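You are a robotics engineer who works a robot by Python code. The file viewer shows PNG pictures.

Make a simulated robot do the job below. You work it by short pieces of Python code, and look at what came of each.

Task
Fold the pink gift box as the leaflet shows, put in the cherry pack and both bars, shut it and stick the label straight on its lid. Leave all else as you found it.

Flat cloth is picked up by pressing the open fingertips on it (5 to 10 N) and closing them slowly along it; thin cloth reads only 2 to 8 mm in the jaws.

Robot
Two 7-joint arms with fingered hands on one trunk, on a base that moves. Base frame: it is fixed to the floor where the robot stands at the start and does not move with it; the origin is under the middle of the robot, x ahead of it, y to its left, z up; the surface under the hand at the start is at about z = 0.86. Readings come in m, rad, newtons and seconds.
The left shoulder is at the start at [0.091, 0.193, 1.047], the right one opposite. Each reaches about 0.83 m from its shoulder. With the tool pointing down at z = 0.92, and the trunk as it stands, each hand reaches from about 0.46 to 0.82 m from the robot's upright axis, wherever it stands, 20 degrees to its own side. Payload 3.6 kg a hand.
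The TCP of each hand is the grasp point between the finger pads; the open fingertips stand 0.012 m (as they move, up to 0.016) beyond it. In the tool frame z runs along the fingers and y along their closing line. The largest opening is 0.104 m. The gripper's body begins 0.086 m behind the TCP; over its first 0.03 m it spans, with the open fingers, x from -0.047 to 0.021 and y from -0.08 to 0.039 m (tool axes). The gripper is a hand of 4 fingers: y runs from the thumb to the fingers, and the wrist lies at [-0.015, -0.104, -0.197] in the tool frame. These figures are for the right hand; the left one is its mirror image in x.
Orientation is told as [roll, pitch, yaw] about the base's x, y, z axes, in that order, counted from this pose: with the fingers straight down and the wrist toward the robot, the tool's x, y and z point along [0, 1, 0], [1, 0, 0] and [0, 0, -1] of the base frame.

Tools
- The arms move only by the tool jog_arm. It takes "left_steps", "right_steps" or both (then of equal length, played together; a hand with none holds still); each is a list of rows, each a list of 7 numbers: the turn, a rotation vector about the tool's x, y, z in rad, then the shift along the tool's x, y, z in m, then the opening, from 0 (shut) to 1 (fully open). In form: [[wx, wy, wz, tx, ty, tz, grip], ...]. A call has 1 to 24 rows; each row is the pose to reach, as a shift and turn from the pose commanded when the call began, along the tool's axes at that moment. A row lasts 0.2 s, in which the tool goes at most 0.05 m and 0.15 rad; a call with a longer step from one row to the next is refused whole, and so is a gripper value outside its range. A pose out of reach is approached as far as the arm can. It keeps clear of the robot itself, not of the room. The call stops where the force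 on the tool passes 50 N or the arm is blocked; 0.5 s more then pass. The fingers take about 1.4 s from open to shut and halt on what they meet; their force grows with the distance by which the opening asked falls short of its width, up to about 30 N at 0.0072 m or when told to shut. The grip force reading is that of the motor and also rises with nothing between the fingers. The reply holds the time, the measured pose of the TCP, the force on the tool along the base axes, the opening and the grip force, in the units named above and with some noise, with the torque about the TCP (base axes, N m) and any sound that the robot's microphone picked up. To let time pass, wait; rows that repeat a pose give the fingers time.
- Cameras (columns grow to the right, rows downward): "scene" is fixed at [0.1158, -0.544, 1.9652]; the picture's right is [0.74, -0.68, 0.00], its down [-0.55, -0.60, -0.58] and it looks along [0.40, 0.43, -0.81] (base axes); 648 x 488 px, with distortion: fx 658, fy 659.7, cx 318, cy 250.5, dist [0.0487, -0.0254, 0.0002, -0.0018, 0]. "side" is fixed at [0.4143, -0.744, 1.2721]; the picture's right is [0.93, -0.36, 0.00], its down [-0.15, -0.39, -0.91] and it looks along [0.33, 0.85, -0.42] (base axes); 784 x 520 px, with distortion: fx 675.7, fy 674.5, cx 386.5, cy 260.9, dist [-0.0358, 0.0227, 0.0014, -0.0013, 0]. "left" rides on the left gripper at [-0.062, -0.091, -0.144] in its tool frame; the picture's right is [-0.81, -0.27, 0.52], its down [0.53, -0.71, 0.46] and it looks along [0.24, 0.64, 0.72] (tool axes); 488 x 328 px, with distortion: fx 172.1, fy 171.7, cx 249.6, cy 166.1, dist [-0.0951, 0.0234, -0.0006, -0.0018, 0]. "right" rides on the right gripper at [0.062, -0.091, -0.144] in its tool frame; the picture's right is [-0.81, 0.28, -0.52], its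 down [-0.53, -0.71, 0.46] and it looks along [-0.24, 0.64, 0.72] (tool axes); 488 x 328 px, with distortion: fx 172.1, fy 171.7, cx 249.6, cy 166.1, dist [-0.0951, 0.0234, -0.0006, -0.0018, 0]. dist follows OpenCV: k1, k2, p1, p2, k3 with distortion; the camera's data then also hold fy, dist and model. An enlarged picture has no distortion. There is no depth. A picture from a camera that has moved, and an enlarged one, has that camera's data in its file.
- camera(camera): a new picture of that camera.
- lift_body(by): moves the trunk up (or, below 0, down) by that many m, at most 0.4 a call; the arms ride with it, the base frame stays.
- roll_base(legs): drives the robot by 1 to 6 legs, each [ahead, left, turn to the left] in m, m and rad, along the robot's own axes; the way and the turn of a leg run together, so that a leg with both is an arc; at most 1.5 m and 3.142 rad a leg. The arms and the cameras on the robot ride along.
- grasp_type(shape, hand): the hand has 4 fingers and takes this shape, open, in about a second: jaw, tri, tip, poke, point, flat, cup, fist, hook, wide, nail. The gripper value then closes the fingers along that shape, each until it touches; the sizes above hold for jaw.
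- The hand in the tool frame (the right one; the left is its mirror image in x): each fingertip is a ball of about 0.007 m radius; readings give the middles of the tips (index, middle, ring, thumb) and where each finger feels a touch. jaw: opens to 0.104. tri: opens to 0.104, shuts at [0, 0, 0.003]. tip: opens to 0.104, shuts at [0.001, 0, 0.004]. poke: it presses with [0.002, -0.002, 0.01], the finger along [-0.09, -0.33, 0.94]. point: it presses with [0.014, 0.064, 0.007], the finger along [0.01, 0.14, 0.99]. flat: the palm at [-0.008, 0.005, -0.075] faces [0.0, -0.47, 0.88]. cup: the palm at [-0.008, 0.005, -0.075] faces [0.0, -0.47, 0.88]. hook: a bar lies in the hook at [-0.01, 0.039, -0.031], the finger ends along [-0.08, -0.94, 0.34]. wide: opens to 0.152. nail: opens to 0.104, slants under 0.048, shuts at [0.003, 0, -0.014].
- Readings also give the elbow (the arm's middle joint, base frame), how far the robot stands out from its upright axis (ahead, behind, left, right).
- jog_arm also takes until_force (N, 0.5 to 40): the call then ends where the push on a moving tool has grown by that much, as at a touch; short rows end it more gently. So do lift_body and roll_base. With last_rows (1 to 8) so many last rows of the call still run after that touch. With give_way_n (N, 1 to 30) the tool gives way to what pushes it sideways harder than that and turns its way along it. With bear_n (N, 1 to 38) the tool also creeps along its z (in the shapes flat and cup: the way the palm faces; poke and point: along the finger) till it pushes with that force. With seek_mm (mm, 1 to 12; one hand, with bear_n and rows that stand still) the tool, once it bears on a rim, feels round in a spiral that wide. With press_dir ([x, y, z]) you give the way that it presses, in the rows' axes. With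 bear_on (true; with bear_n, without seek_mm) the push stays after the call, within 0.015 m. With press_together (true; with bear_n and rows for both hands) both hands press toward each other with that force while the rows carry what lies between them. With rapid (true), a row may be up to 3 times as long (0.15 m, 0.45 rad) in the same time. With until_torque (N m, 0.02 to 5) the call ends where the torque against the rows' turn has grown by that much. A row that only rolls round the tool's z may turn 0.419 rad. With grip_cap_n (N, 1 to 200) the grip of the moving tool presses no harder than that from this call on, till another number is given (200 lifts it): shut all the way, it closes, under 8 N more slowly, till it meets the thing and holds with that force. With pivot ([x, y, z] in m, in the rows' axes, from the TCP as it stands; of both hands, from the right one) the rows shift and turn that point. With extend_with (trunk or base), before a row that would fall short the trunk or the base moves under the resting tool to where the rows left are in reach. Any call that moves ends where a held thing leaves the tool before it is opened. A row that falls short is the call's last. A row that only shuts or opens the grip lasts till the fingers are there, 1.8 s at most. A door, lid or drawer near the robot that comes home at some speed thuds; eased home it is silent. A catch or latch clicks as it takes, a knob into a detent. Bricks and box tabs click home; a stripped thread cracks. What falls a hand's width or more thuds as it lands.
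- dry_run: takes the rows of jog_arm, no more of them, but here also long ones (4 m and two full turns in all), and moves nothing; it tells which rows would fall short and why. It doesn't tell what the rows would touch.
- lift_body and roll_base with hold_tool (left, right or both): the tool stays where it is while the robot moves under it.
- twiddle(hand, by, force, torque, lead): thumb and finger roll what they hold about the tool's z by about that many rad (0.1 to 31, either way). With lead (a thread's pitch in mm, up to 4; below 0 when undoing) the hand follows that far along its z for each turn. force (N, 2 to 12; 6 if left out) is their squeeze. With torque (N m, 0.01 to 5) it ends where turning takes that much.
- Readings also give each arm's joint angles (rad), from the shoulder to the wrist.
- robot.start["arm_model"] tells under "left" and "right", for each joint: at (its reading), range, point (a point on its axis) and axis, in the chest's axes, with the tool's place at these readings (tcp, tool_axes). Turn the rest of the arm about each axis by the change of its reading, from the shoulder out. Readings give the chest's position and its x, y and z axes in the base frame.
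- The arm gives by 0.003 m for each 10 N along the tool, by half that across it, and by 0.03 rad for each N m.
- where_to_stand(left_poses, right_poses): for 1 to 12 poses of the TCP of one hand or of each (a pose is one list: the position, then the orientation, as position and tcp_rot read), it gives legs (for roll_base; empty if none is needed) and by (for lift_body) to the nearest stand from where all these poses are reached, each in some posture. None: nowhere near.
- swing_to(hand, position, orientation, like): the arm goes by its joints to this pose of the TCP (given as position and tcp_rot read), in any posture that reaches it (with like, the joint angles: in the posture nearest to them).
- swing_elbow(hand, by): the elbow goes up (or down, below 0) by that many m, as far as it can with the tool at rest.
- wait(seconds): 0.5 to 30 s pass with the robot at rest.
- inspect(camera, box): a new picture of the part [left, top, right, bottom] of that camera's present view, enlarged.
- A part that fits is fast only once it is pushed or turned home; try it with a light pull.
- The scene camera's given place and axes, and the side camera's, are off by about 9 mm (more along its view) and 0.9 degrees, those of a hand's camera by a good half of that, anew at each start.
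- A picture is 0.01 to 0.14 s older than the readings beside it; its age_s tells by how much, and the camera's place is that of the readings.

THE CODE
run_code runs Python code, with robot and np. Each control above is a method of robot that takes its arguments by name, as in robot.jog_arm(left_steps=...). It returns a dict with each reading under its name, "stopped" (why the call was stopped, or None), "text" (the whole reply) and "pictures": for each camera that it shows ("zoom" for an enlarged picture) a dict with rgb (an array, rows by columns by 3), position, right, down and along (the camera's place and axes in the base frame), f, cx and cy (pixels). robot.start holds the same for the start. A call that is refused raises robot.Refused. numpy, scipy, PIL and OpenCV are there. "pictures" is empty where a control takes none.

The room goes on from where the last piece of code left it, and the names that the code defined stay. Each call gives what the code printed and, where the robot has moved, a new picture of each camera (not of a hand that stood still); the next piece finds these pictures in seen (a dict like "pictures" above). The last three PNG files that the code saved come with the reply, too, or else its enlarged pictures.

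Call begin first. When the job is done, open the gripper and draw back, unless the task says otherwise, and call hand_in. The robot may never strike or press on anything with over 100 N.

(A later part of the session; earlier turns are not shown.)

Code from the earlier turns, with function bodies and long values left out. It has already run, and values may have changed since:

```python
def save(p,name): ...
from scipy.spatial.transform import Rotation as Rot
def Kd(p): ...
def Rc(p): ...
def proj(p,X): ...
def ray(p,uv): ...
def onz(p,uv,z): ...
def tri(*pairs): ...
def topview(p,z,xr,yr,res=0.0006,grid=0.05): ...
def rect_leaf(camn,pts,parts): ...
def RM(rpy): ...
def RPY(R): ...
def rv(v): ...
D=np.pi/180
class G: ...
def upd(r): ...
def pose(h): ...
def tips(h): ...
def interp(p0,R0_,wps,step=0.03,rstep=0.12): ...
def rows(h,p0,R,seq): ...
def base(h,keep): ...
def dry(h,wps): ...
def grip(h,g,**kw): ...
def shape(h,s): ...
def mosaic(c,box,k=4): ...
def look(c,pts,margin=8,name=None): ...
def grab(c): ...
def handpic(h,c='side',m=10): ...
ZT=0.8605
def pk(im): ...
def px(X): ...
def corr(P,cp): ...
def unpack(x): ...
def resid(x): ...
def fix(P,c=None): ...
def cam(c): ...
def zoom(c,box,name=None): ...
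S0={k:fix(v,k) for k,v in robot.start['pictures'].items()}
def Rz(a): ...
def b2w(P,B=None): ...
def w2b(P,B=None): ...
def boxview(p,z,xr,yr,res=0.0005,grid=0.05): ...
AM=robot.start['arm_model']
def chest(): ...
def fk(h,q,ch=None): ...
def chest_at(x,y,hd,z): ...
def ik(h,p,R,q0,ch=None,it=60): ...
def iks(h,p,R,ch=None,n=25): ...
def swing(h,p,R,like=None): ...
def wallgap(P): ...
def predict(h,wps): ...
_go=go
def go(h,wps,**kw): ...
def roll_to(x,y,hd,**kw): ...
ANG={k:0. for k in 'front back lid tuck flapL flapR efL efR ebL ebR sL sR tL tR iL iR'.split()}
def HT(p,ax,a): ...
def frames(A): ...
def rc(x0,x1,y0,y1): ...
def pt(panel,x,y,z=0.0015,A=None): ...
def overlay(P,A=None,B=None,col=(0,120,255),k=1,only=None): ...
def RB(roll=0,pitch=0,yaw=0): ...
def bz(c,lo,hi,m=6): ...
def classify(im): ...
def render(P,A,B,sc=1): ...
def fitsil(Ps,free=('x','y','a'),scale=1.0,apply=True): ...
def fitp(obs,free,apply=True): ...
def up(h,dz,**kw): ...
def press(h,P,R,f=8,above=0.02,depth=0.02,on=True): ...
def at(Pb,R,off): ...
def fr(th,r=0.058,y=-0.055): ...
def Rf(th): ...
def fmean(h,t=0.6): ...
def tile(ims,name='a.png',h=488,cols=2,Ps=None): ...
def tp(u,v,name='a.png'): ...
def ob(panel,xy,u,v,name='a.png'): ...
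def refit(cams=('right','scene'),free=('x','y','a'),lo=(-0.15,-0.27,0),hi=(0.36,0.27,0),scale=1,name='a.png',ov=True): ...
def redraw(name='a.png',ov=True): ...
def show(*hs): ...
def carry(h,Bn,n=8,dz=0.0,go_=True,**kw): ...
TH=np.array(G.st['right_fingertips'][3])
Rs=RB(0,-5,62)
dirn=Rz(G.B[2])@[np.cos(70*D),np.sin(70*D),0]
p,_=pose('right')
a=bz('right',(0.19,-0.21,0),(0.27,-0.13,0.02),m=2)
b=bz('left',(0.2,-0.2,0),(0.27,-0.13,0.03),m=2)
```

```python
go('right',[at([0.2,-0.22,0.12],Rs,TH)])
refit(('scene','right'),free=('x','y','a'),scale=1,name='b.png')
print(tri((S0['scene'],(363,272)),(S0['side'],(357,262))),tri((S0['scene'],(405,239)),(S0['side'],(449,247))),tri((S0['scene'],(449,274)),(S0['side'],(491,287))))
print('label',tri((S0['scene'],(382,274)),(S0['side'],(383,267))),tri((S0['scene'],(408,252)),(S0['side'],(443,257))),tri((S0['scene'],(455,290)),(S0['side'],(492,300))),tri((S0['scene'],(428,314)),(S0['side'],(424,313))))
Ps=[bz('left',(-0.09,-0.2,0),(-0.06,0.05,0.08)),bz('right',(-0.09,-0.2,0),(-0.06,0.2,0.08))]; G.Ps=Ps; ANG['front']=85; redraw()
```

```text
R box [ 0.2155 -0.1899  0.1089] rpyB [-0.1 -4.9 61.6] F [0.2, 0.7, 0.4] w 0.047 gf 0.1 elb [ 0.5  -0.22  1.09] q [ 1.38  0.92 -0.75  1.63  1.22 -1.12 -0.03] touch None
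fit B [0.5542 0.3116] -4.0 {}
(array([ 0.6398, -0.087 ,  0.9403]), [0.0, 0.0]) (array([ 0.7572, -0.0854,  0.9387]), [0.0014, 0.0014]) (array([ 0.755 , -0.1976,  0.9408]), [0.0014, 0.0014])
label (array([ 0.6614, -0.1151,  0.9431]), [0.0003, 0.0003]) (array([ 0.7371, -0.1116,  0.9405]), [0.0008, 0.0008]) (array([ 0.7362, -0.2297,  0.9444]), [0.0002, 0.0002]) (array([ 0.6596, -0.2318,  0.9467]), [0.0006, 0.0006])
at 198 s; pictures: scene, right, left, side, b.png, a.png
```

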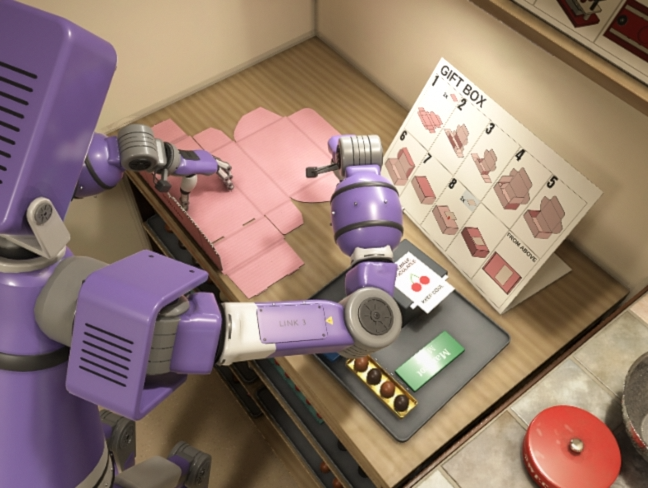

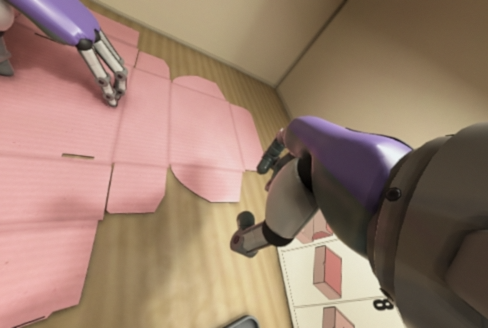

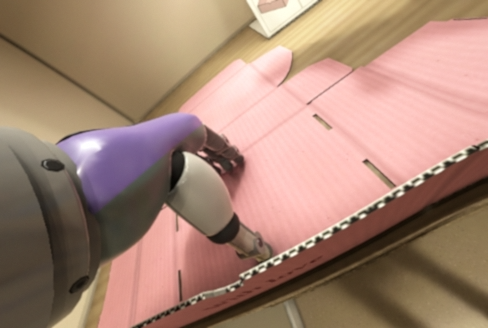

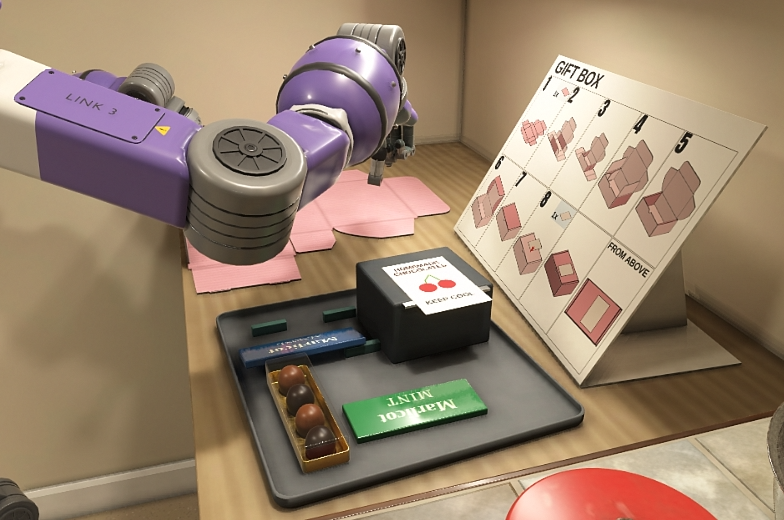

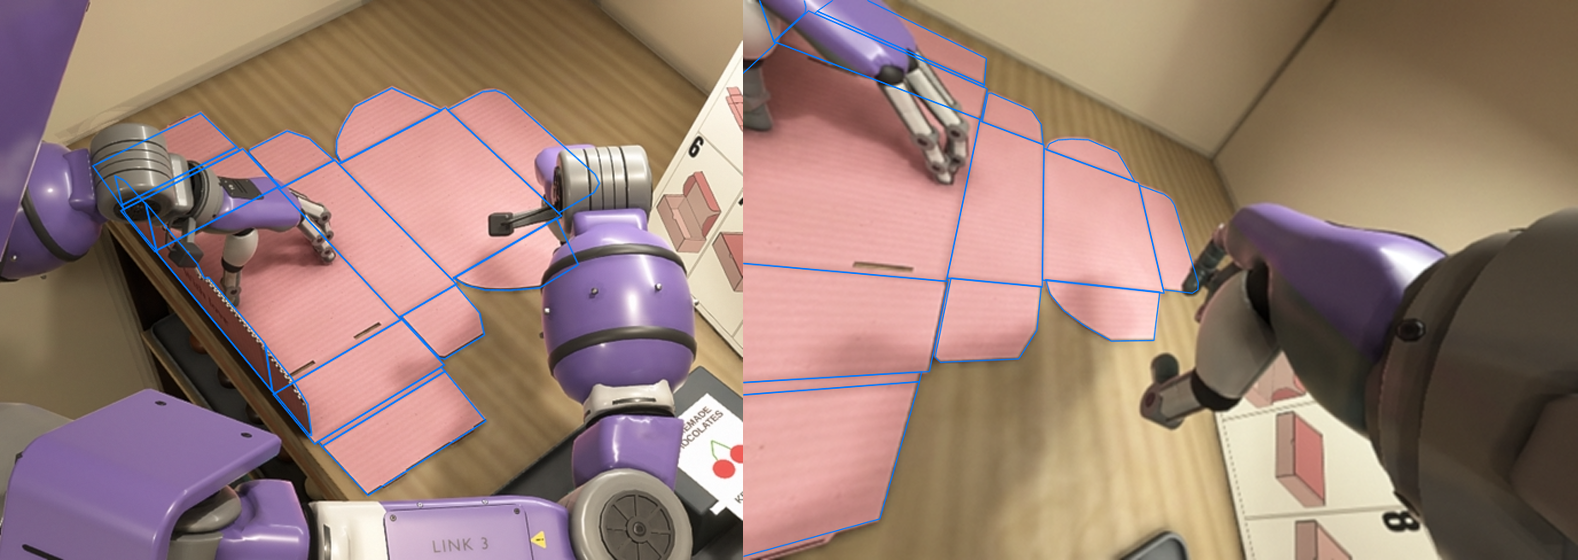

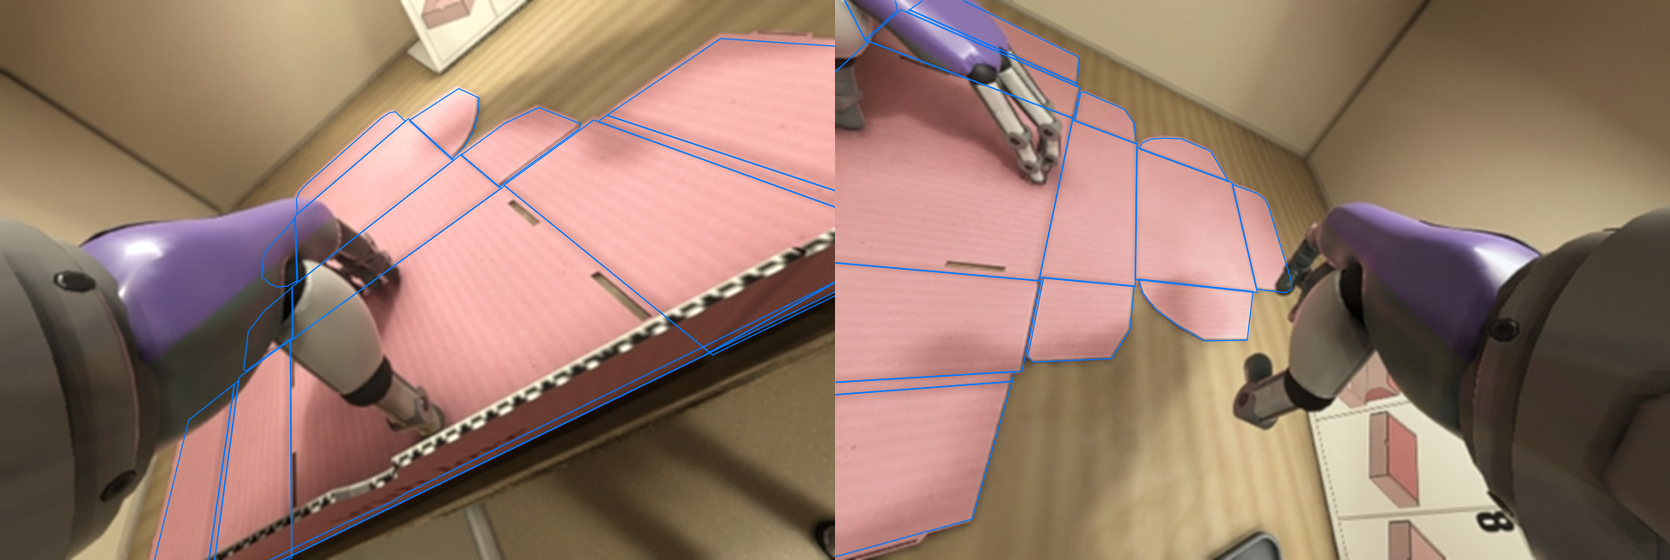

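```python
ANG['front']=91
def dbox(X,lo,hi): return np.linalg.norm(np.maximum(np.maximum(np.array(lo)-X,X-np.array(hi)),0),axis=-1)
LF=np.array([[1.0151,0.0928,1.1286],[0.9495,-0.3244,1.1322],[0.8116,-0.2994,0.8647],[0.8725,0.1173,0.8637]])
LP=np.array([LF[3]+(LF[2]-LF[3])*a+(LF[0]-LF[3])*b for a in np.linspace(0,1,30) for b in np.linspace(0,1,22)])
def armspheres(h,q):
    p,R,P,A=fk(h,q); s=1 if h=='right' else -1
    S=[(P[3],0.075)]+[(P[3]+(P[5]-P[3])*t,0.062) for t in (0.3,0.5,0.7)]+[(P[5],0.058),(p+R@[s*0.062,-0.091,-0.144],0.024),(p+R@[-s*0.015,-0.06,-0.14],0.04),(p+R@[-s*0.012,0,-0.1],0.03)]
    S+=[(P[2]+(P[3]-P[2])*t,0.06) for t in (0.0,0.5)]
    return np.array([a for a,b in S]),np.array([b for a,b in S])
def clear(h,q):
    X,r=armspheres(h,q)
    return dict(disp=(dbox(X,(0.635,-0.235,0.86),(0.76,-0.08,0.945))-r).min(),tray=(dbox(X,(0.47,-0.35,0.8),(0.79,-0.025,0.9))-r).min(),
      table=(dbox(X,(0.44,-0.45,0.0),(1.1,0.62,ZT))-r).min(),leaf=(np.linalg.norm(X[:,None]-LP[None],axis=2).min(1)-r).min(),wall=(wallgap(X)-r).min())
def predict(h,wps):
    p0,R=pose(h); q=np.array(G.st[h+'_joint angles']); okall=True; mm=9; rg=np.array(AM[h]['range']); C={}
    for p,Rr,_ in interp(p0,R,wps,0.03,0.15):
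        q,ok,P=ik(h,p,Rr,q); okall&=ok; mm=min(mm,(q-rg[:,0]).min(),(rg[:,1]-q).min())
        for k,v in clear(h,q).items(): C[k]=min(C.get(k,9),v)
    k=min(C,key=C.get)
    return dict(ok=okall,near=k,gap=round(float(C[k]),3),margin=round(float(mm),2),q=np.round(q,2),elb=np.round(P[3],2))
def go(h,wps,mingap=0.015,**kw):
    pr=predict(h,wps)
    if pr['gap']<(max(mingap,0.03) if pr['near']=='wall' else mingap): raise Exception('too near %s'%pr)
    return _go(h,wps,**kw)
up('left',0.11,quiet=True)
Rl=RB(0,0,0)
go('left',[(b2w([-0.07,0.03,0.125]),Rl,0.5),(b2w([-0.07,0.03,0.045]),Rl,0.5)],step=0.025)
grip('left',0.0,grip_cap_n=15); show('left')
W=[(b2w([-0.07+0.03*s*s,0.03,0.045+0.15*s]),RB(0,12*s,0)) for s in np.linspace(0,1,6)[1:]]
go('left',W,step=0.012); fmean('left',0.6)
a=bz('right',(0.05,-0.2,0),(0.36,0.0,0.06),m=2); b=bz('side',(0.05,-0.2,0),(0.36,0.0,0.06),m=2)
G.Ps=[a,b]; redraw()
```

```text
L box [-0.0719  0.0328  0.0447] rpyB [-0.1 -0.1  0.2] F [1.0, 0.1, 0.1] w 0.0517 gf 0.0 elb [0.15 0.52 1.01] q [ 1.13  0.72 -0.82  2.17  0.71 -1.4   0.55] touch None
L box [-0.0715  0.0311  0.0453] rpyB [ 0.  -0.2  0.2] F [-0.5, -0.6, 1.1] w 0.0001 gf 15.2 elb [0.15 0.52 1.01] q [ 1.13  0.72 -0.82  2.17  0.71 -1.4   0.55] touch [[-0.0065, -0.0013, 0.0048], [0.0108, -0.0013, 0.0034], [0.0276, -0.0006, 0.001], [-0.0005, -0.0044, 0.0038]]
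L box [-0.04    0.0306  0.1948] rpyB [-0.1 12.  -0. ] F [-0.3, -0.3, -0.3] w 0.0001 gf 14.5 elb [0.26 0.52 1.12] q [ 1.7   0.55 -0.88  1.89  1.15 -1.78  0.59] touch [[-0.0069, -0.0011, 0.0038], [0.0106, -0.0006, 0.0027], [0.0276, -0.0006, 0.0], [-0.0005, -0.0047, 0.0043]]
at 208 s; pictures: scene, left, side, a.png
```

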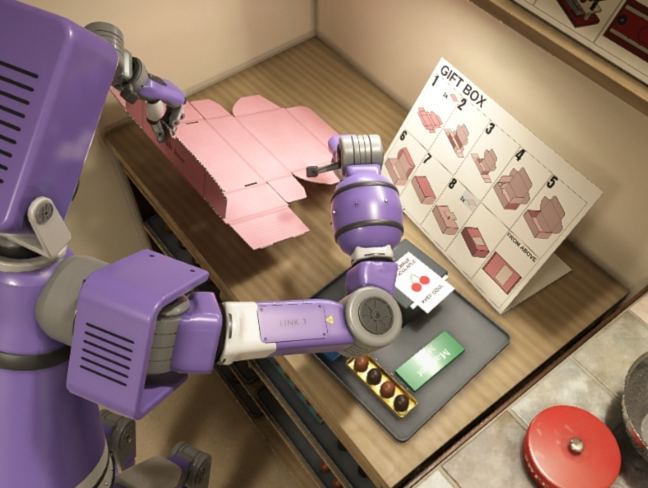

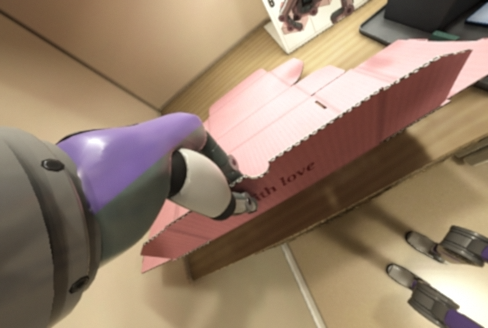

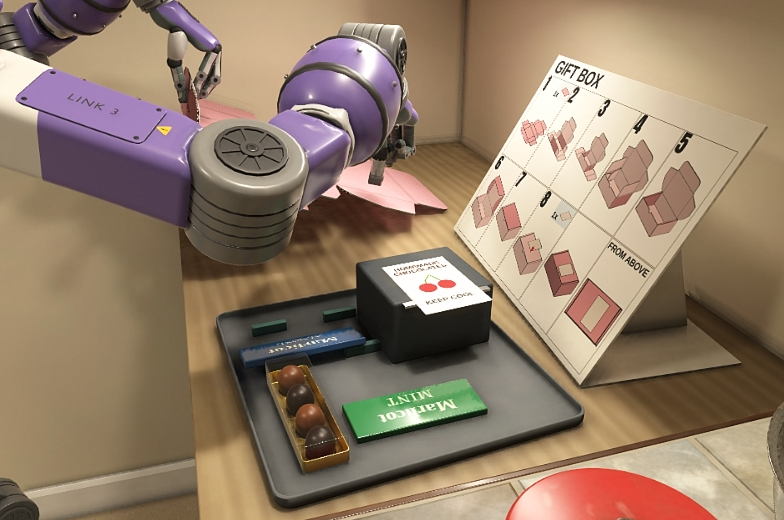

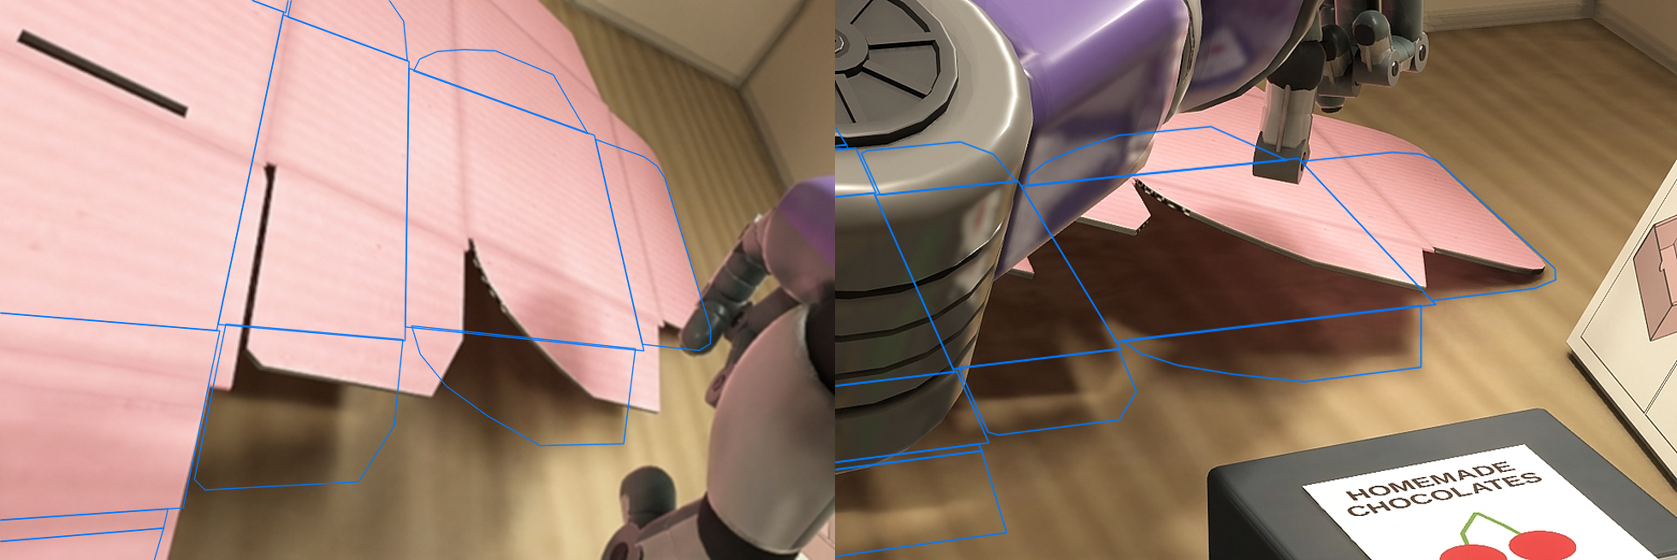

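```python
def tr(*uv,name='a.png'):
    X,e=tri(*[tp(u,v,name) for u,v in uv]); return w2b(X),e
print(tr((595,398),(1310,264)),tr((659,411),(1422,288)),tr((471,241),(1137,180)))
Rs=RB(0,-15,70)
W=[at([0.228,-0.205,0.08],Rs,TH),at([0.228,-0.2,0.017],Rs,TH),at([0.236,-0.158,0.017],Rs,TH)]
print(predict('right',W)); dry('right',W);
```

```text
(array([ 0.2169, -0.1653,  0.0524]), [0.0017, 0.0017]) (array([ 0.2656, -0.1637,  0.0355]), [0.0012, 0.0012]) (array([ 0.1591, -0.1025,  0.0725]), [0.0002, 0.0002])
{'ok': True, 'near': 'disp', 'gap': 0.03, 'margin': 1.0, 'q': array([ 1.32,  0.64, -0.75,  1.13,  1.44, -0.84, -0.66]), 'elb': array([ 0.5 , -0.14,  1.04])}
every row is in reach
right fingertips at the last pose, as now bent (base frame): [[0.799, 0.19, 0.892], [0.791, 0.147, 0.915], [0.804, 0.136, 0.922], [0.775, 0.135, 0.877]]
at 208 s; pictures: scene, side
```

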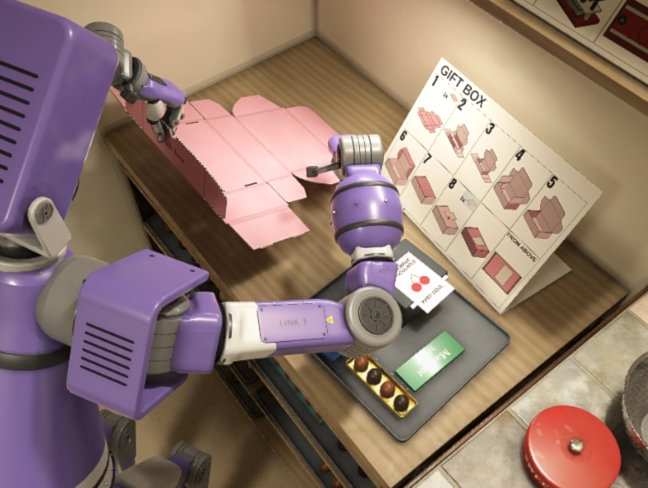

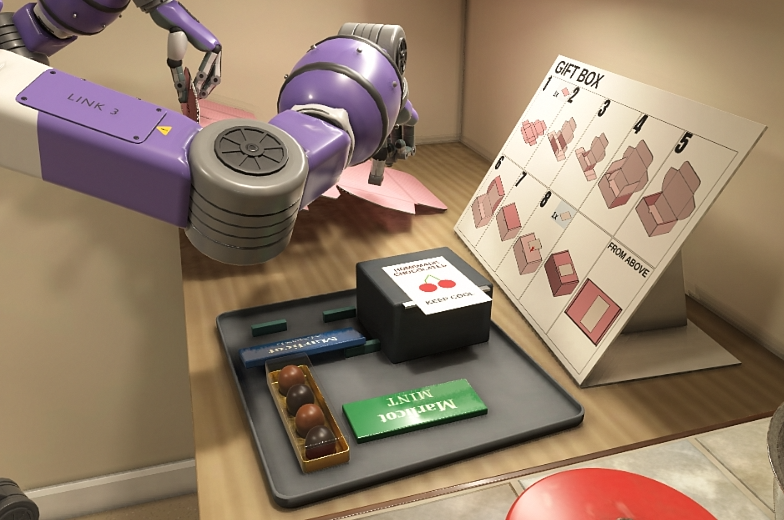

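```python
Rs=RB(0,-24,70)
go('right',[at([0.218,-0.215,0.09],Rs,TH),at([0.222,-0.2,0.045],Rs,TH),at([0.226,-0.188,0.033],Rs,TH)],step=0.02)
go('right',[at([0.237,-0.154,0.031],Rs,TH)],step=0.006); print(w2b(tips('right')))
a=bz('right',(0.18,-0.2,0),(0.3,-0.1,0.06),m=2); b=bz('side',(0.15,-0.2,0),(0.36,0.0,0.06),m=2)
G.Ps=[a,b]; redraw(ov=False)
```

```text
R box [ 0.2366 -0.1584  0.031 ] rpyB [  0.  -23.9  70.3] F [0.6, 0.0, 0.6] w 0.047 gf 0.1 elb [ 0.48 -0.19  1.03] q [ 1.17  0.77 -0.63  1.31  1.6  -0.74 -0.76] touch None
R box [ 0.2471 -0.1239  0.0318] rpyB [  0.1 -23.8  70.1] F [0.2, 0.7, -0.8] w 0.047 gf 0.0 elb [ 0.49 -0.15  1.03] q [ 1.24  0.66 -0.66  1.2   1.55 -0.74 -0.76] touch None
[[ 0.2538 -0.1019  0.0569]
 [ 0.2476 -0.1484  0.0728]
 [ 0.261  -0.1598  0.0792]
 [ 0.2345 -0.1558  0.0322]]
at 212 s; pictures: scene, right, side, a.png
```

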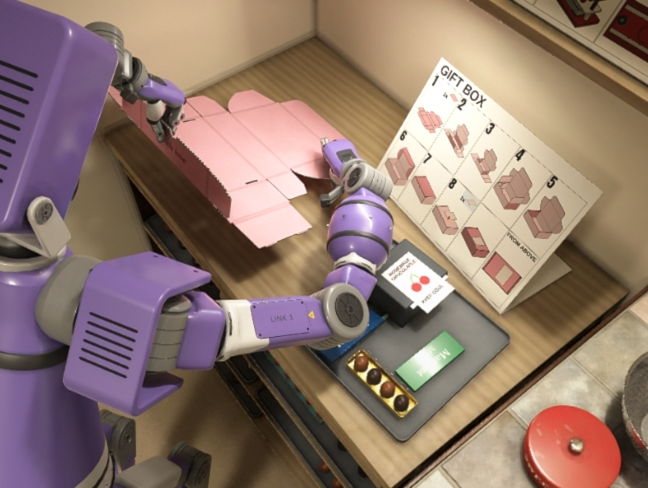

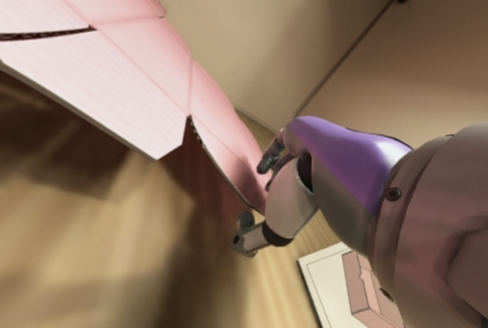

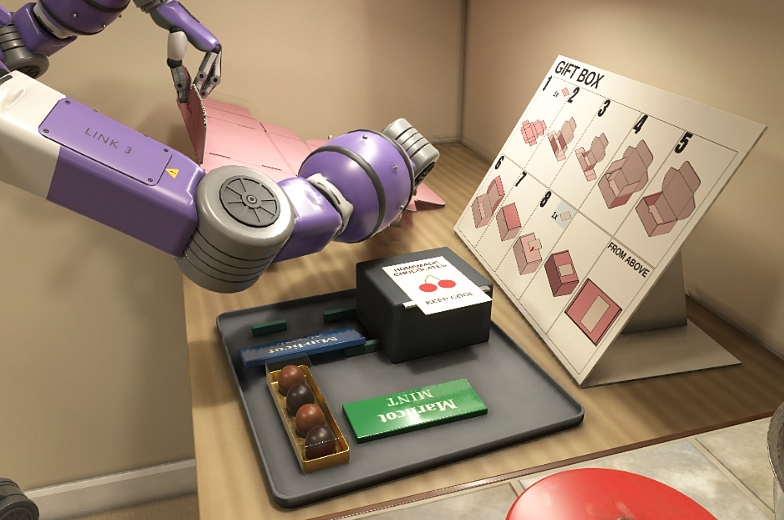

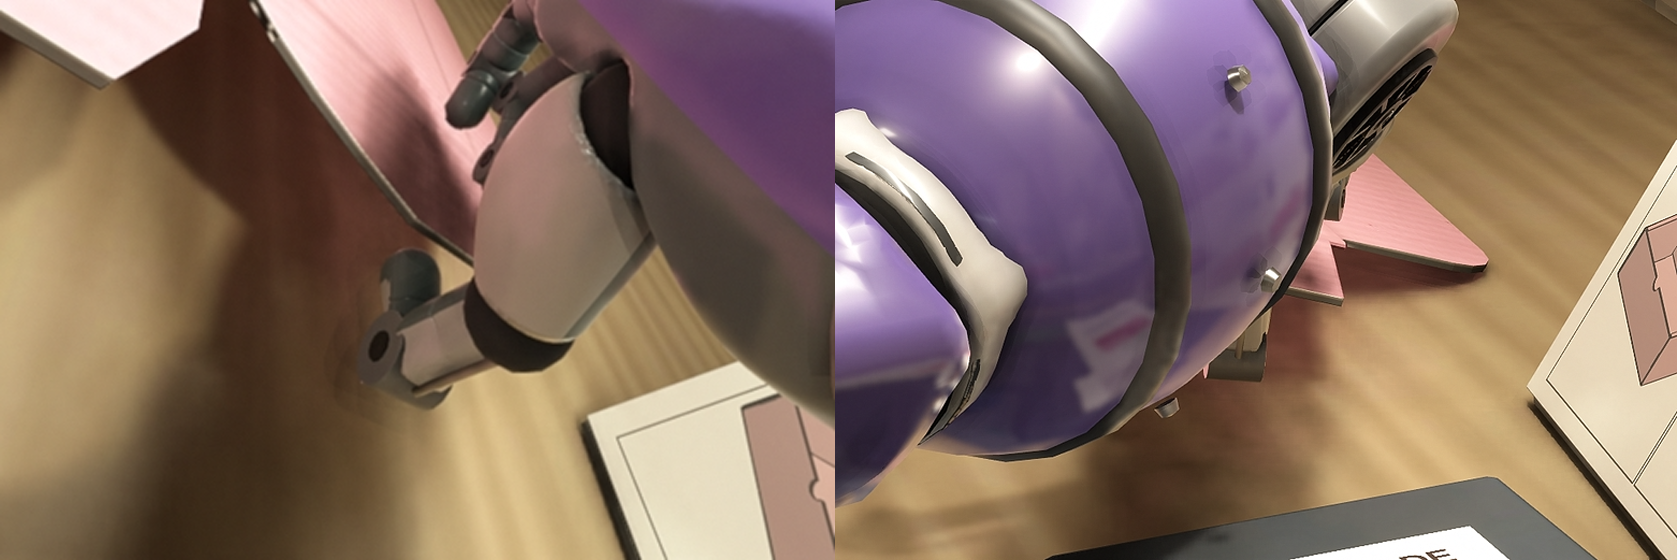

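```python
c=bz('left',(0.15,-0.2,0),(0.3,-0.08,0.08),m=2); d=bz('scene',(0.1,-0.2,0),(0.36,0.1,0.06),m=2)
G.Ps=[a,b,c,d]; redraw(ov=False)
```

```text
at 212 s; pictures: a.png
```

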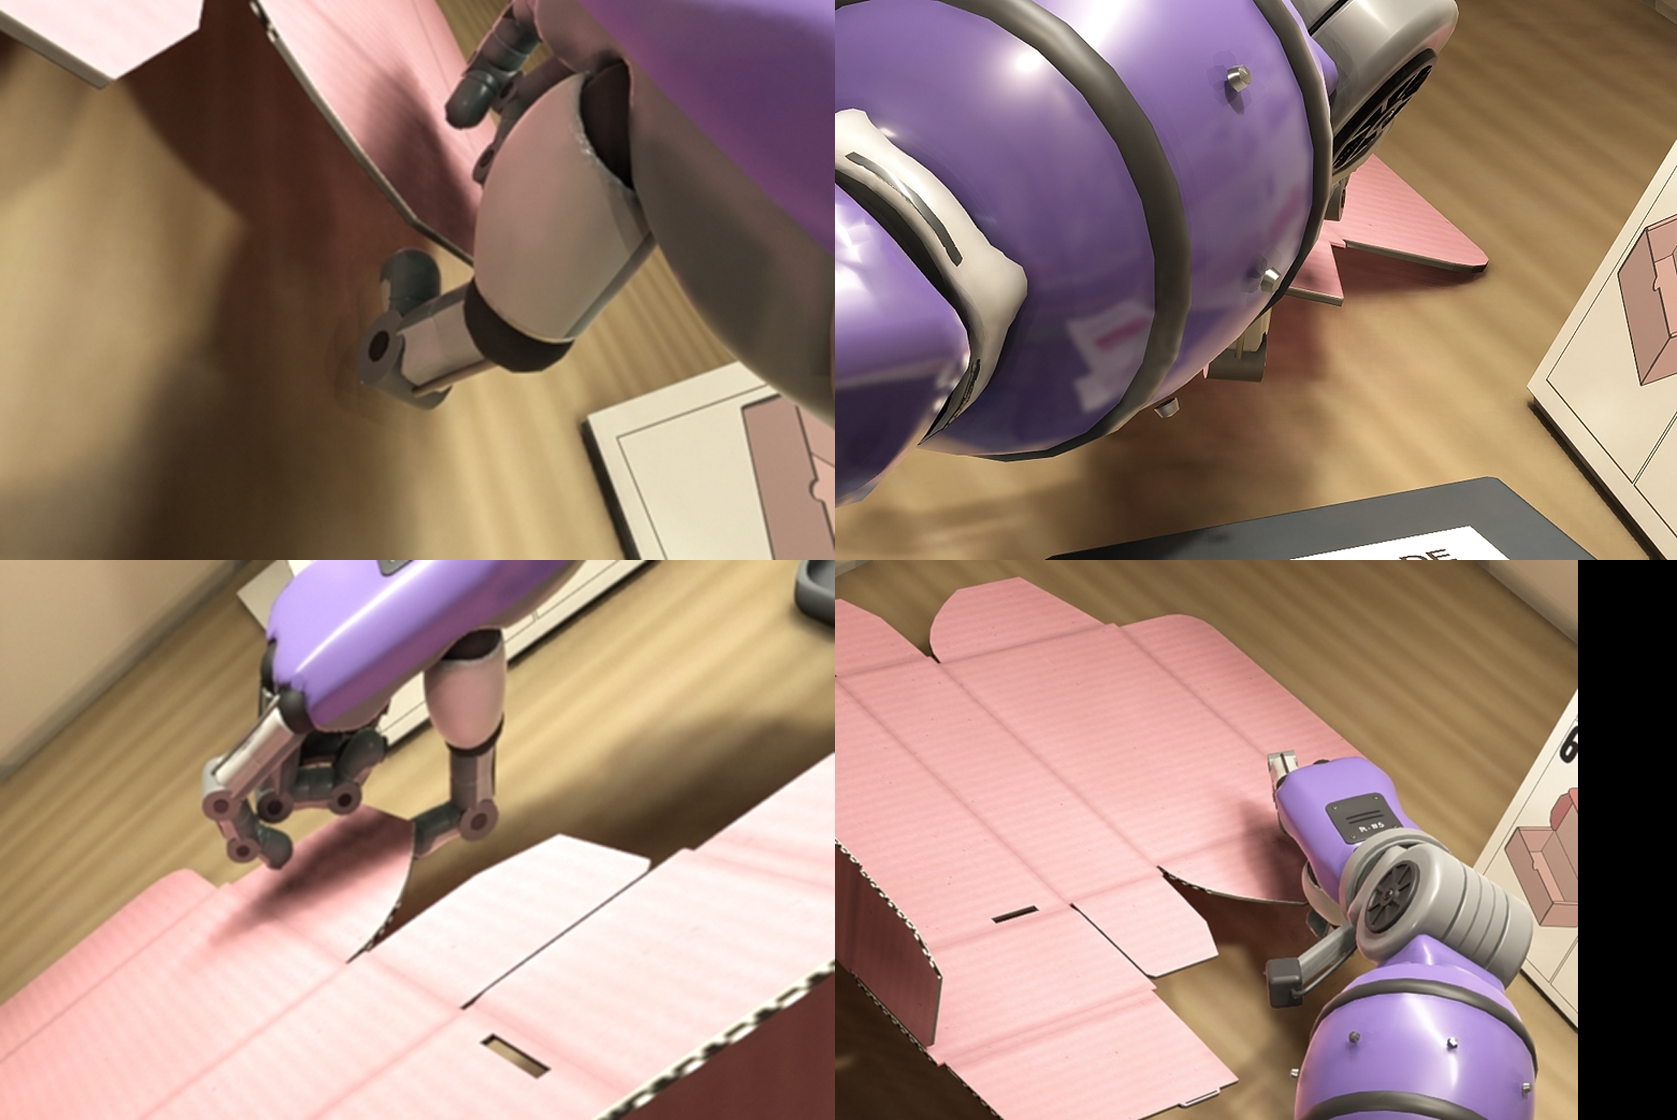

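```python
print(tr((416,220),(412,821)),tr((1342,302),(367,804)),tr((1160,867),(362,950)))
```

```text
(array([ 0.2269, -0.149 ,  0.0494]), [0.0006, 0.0006]) (array([ 0.2738, -0.1481,  0.0315]), [0.0002, 0.0002]) (array([ 0.1627, -0.0963,  0.0755]), [0.0005, 0.0005])
at 212 s; pictures: none, as the robot has not moved
```

```python
go('right',[at([0.238,-0.152,0.028],Rs,TH),at([0.243,-0.135,0.027],Rs,TH)],step=0.004); print(w2b(tips('right')))
a=bz('right',(0.18,-0.2,0),(0.3,-0.1,0.06),m=2); c=bz('left',(0.15,-0.2,0),(0.3,-0.08,0.08),m=2)
G.Ps=[a,c]; redraw(ov=False)
```

```text
R box [ 0.254  -0.1052  0.0256] rpyB [ -0.2 -24.2  69.7] F [-0.2, 0.2, 0.4] w 0.047 gf 0.1 elb [ 0.5  -0.13  1.03] q [ 1.27  0.6  -0.67  1.12  1.53 -0.73 -0.79] touch None
[[ 0.2607 -0.0834  0.0509]
 [ 0.254  -0.1298  0.0665]
 [ 0.2673 -0.1414  0.0729]
 [ 0.2411 -0.137   0.0257]]
at 214 s; pictures: scene, right, side, a.png
```

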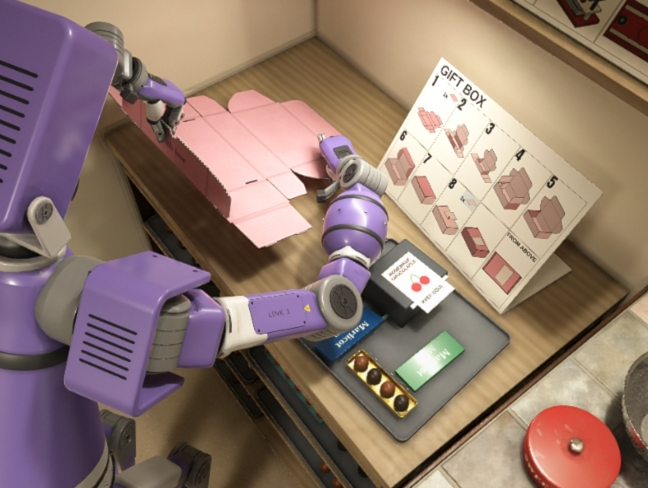

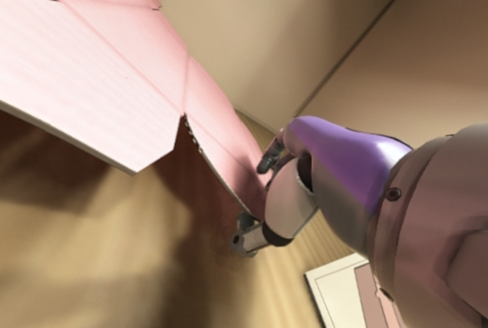

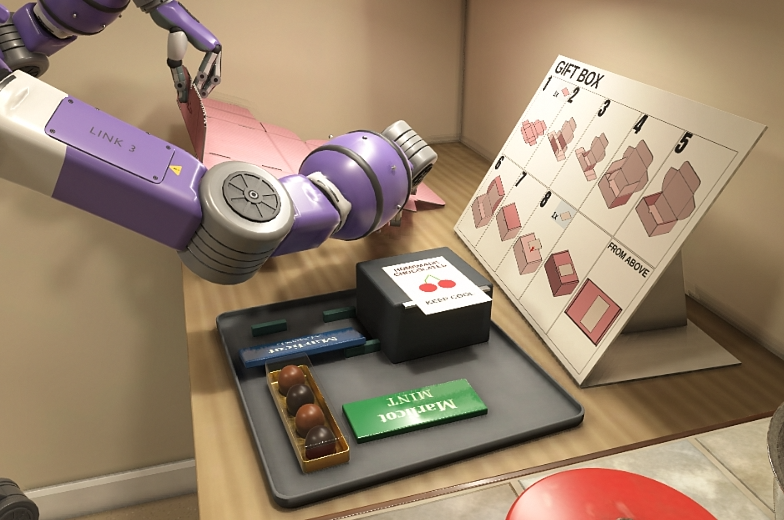

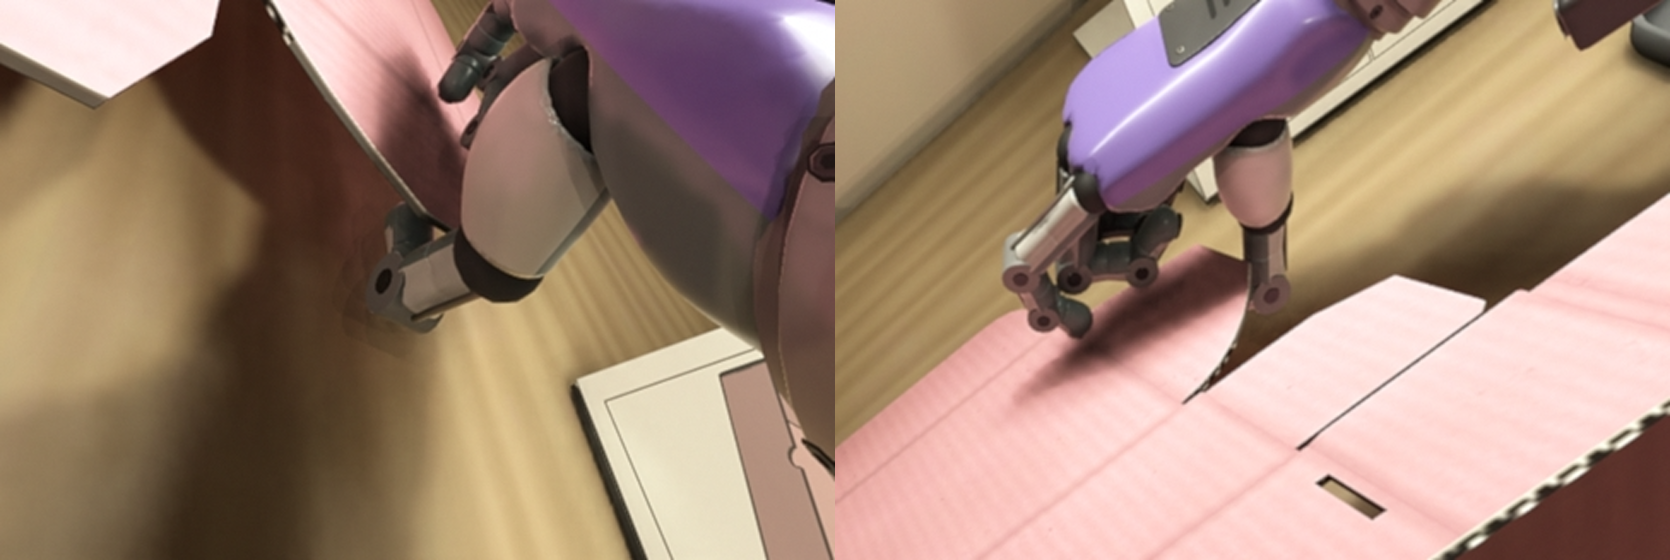

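```python
def go2(WL,WR,step=0.02,rstep=0.1,**kw):
    for h,W in (('left',WL),('right',WR)):
        pr=predict(h,W)
        if pr['gap']<0.005: raise Exception('too near %s %s'%(h,pr))
    (pl,Rl),(pr_,Rr)=pose('left'),pose('right'); SL=[];SR=[]; a=(pl,Rl); b=(pr_,Rr)
    for wl,wr in zip(WL,WR):
        n=max(len(interp(*a,[wl],step,rstep)),len(interp(*b,[wr],step,rstep)))
        for (p0,R_),w,S in ((a,wl,SL),(b,wr,SR)):
            dr=Rot.from_matrix(R_.T@w[1]).as_rotvec()
            S+=[(p0+(np.array(w[0])-p0)*i/n,R_@rv(dr*i/n),w[2] if len(w)>2 else None) for i in range(1,n+1)]
        a=(np.array(wl[0]),wl[1]); b=(np.array(wr[0]),wr[1])
    while SL:
        cl,SL=SL[:24],SL[24:]; cr,SR=SR[:24],SR[24:]
        rl=rows('left',pl,Rl,cl); rr=rows('right',pr_,Rr,cr)
        r=upd(robot.jog_arm(left_steps=rl,right_steps=rr,**kw)); G.grip['left']=rl[-1][6]; G.grip['right']=rr[-1][6]
        pl,Rl=cl[-1][:2]; pr_,Rr=cr[-1][:2]
        if r['stopped']: break
    G.cmd={}; show(); return r
ss=np.linspace(1,0,6)[1:]
WL=[(b2w([-0.07+0.03*s*s,0.03,0.0455+0.15*s]),RB(0,12*s,0)) for s in ss]
WR=[at([0.243,-0.135,np.interp(s,[0.4,1],[0.016,0.026])],RB(0,np.interp(s,[0.4,1],[-18,-24]),70),TH) for s in ss]
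print(predict('right',WR))
go2(WL,WR,step=0.01)
a=bz('right',(0.18,-0.2,0),(0.3,-0.1,0.06),m=2); c=bz('left',(0.15,-0.2,0),(0.3,-0.08,0.08),m=2)
G.Ps=[a,c]; redraw(ov=False)
```

```text
{'ok': True, 'near': 'disp', 'gap': 0.027, 'margin': 0.98, 'q': array([ 1.34,  0.58, -0.74,  1.05,  1.46, -0.79, -0.73]), 'elb': array([ 0.51, -0.12,  1.04])}
L box [-0.0693  0.0312  0.0445] rpyB [ 0.1  0.3 -0. ] F [0.0, -0.2, 1.3] w 0.0001 gf 15.2 elb [0.15 0.53 1.04] q [ 1.24  0.78 -0.96  2.16  0.74 -1.33  0.63] touch [[-0.0064, -0.0002, 0.0047], [0.0105, -0.0017, 0.0033], [0.0269, -0.0036, -0.0007], [-0.0001, -0.0038, 0.0022]]
R box [ 0.2541 -0.1049  0.0142] rpyB [  0.1 -18.   70.1] F [0.4, 0.1, -1.0] w 0.0473 gf 0.1 elb [ 0.51 -0.12  1.03] q [ 1.34  0.57 -0.73  1.05  1.46 -0.8  -0.73] touch [None, None, None, [0.001, -0.0306, -0.0217]]
at 218 s; pictures: scene, right, left, side, a.png
```

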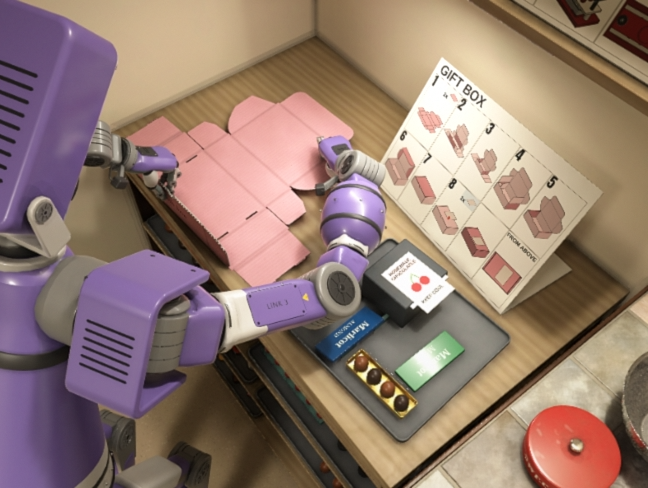

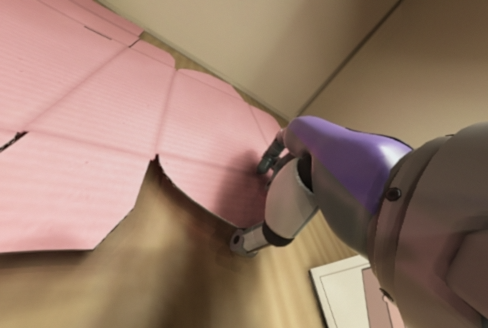

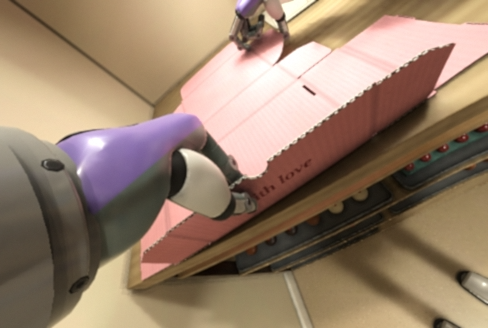

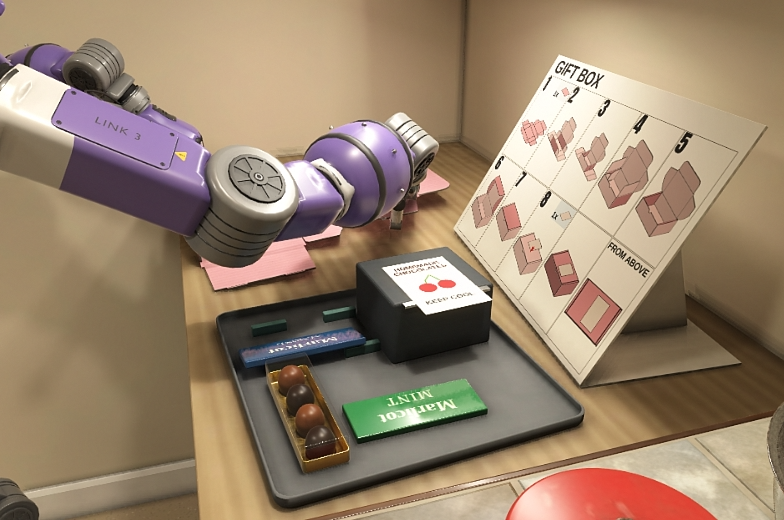

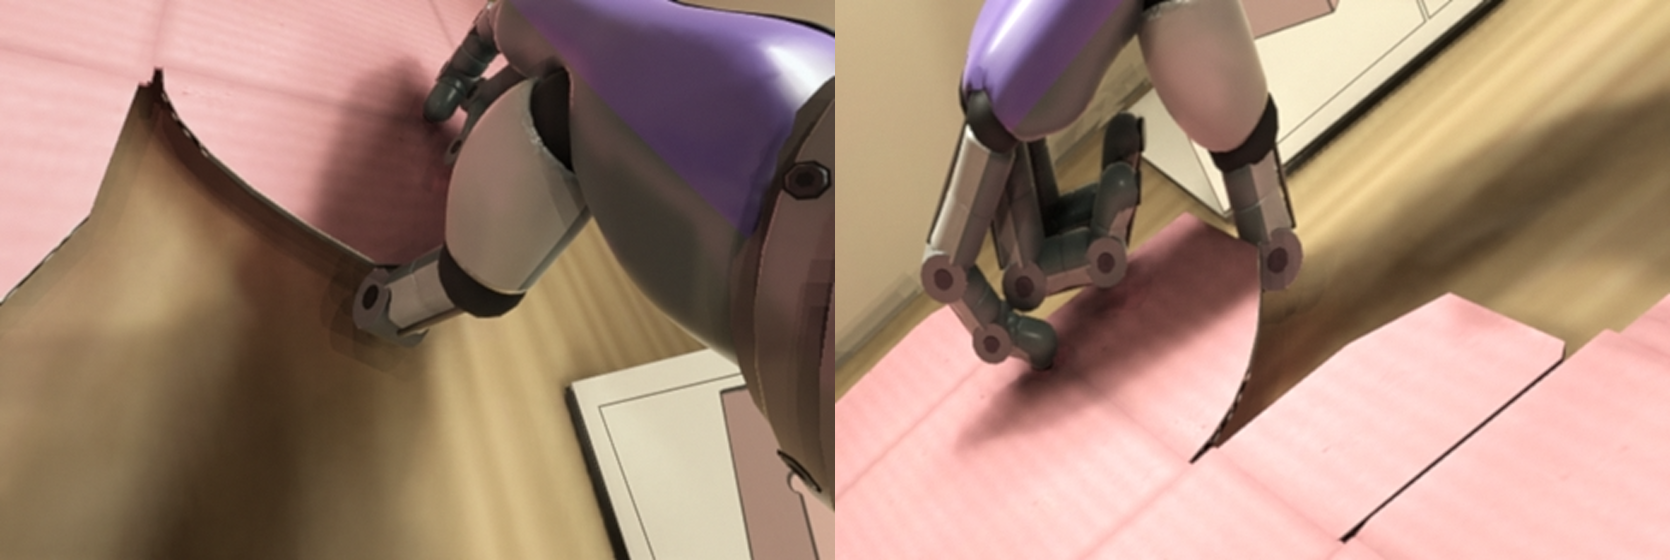

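```python
grip('left',0.5,grip_cap_n=200); up('left',0.08,quiet=True)
ANG['back']=8
refit(('scene','left'),free=('x','y','a'),scale=1,name='b.png')
Rl=RB(0,-1,0)
go('left',[(b2w([-0.002,0.0,0.125]),Rl,0.85)])
press('left',[-0.002,0.0,0.016],Rl,f=16,above=0.015); print(w2b(tips('left')))
refit(('scene','left'),free=('x','y','a','back'),scale=0.5); show('right'); print(w2b(tips('right')))
```

```text
fit B [0.5653 0.3166] -0.5 {}
L box [-0.001  -0.0009  0.1239] rpyB [ 0.2 -1.1 -0. ] F [-0.5, -0.3, 0.9] w 0.0873 gf 0.1 elb [0.25 0.5  1.06] q [ 1.51  0.52 -0.97  1.95  0.79 -1.51  0.69] touch None
L box [-0.0002 -0.0008  0.0129] rpyB [-0.2 -1.4 -0. ] F [-0.9, 1.3, 16.5] w 0.0875 gf 0.0 elb [0.22 0.49 1.02] q [ 1.29  0.53 -1.05  1.87  0.59 -1.28  0.67] touch [None, [0.0097, 0.051, 0.0119], None, [-0.003, -0.0598, 0.0086]]
[[ 0.0505 -0.007   0.0107]
 [ 0.05    0.0098  0.0106]
 [ 0.0506  0.0272  0.0141]
 [-0.0541 -0.0004  0.0081]]
fit B [0.5727 0.317 ] -0.0 {'back': np.float64(5.6)}
R box [ 0.2273 -0.1286  0.0129] rpyB [  0.  -18.   66.2] F [0.2, -0.9, -1.7] w 0.0466 gf 0.1 elb [ 0.51 -0.12  1.04] q [ 1.34  0.58 -0.73  1.06  1.46 -0.8  -0.72] touch [None, None, None, [0.0021, -0.0292, -0.0215]]
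[[ 0.2365 -0.1048  0.0356]
 [ 0.2277 -0.149   0.056 ]
 [ 0.2406 -0.1608  0.063 ]
 [ 0.2126 -0.1597  0.0175]]
at 227 s; pictures: scene, left, side, b.png, a.png
```

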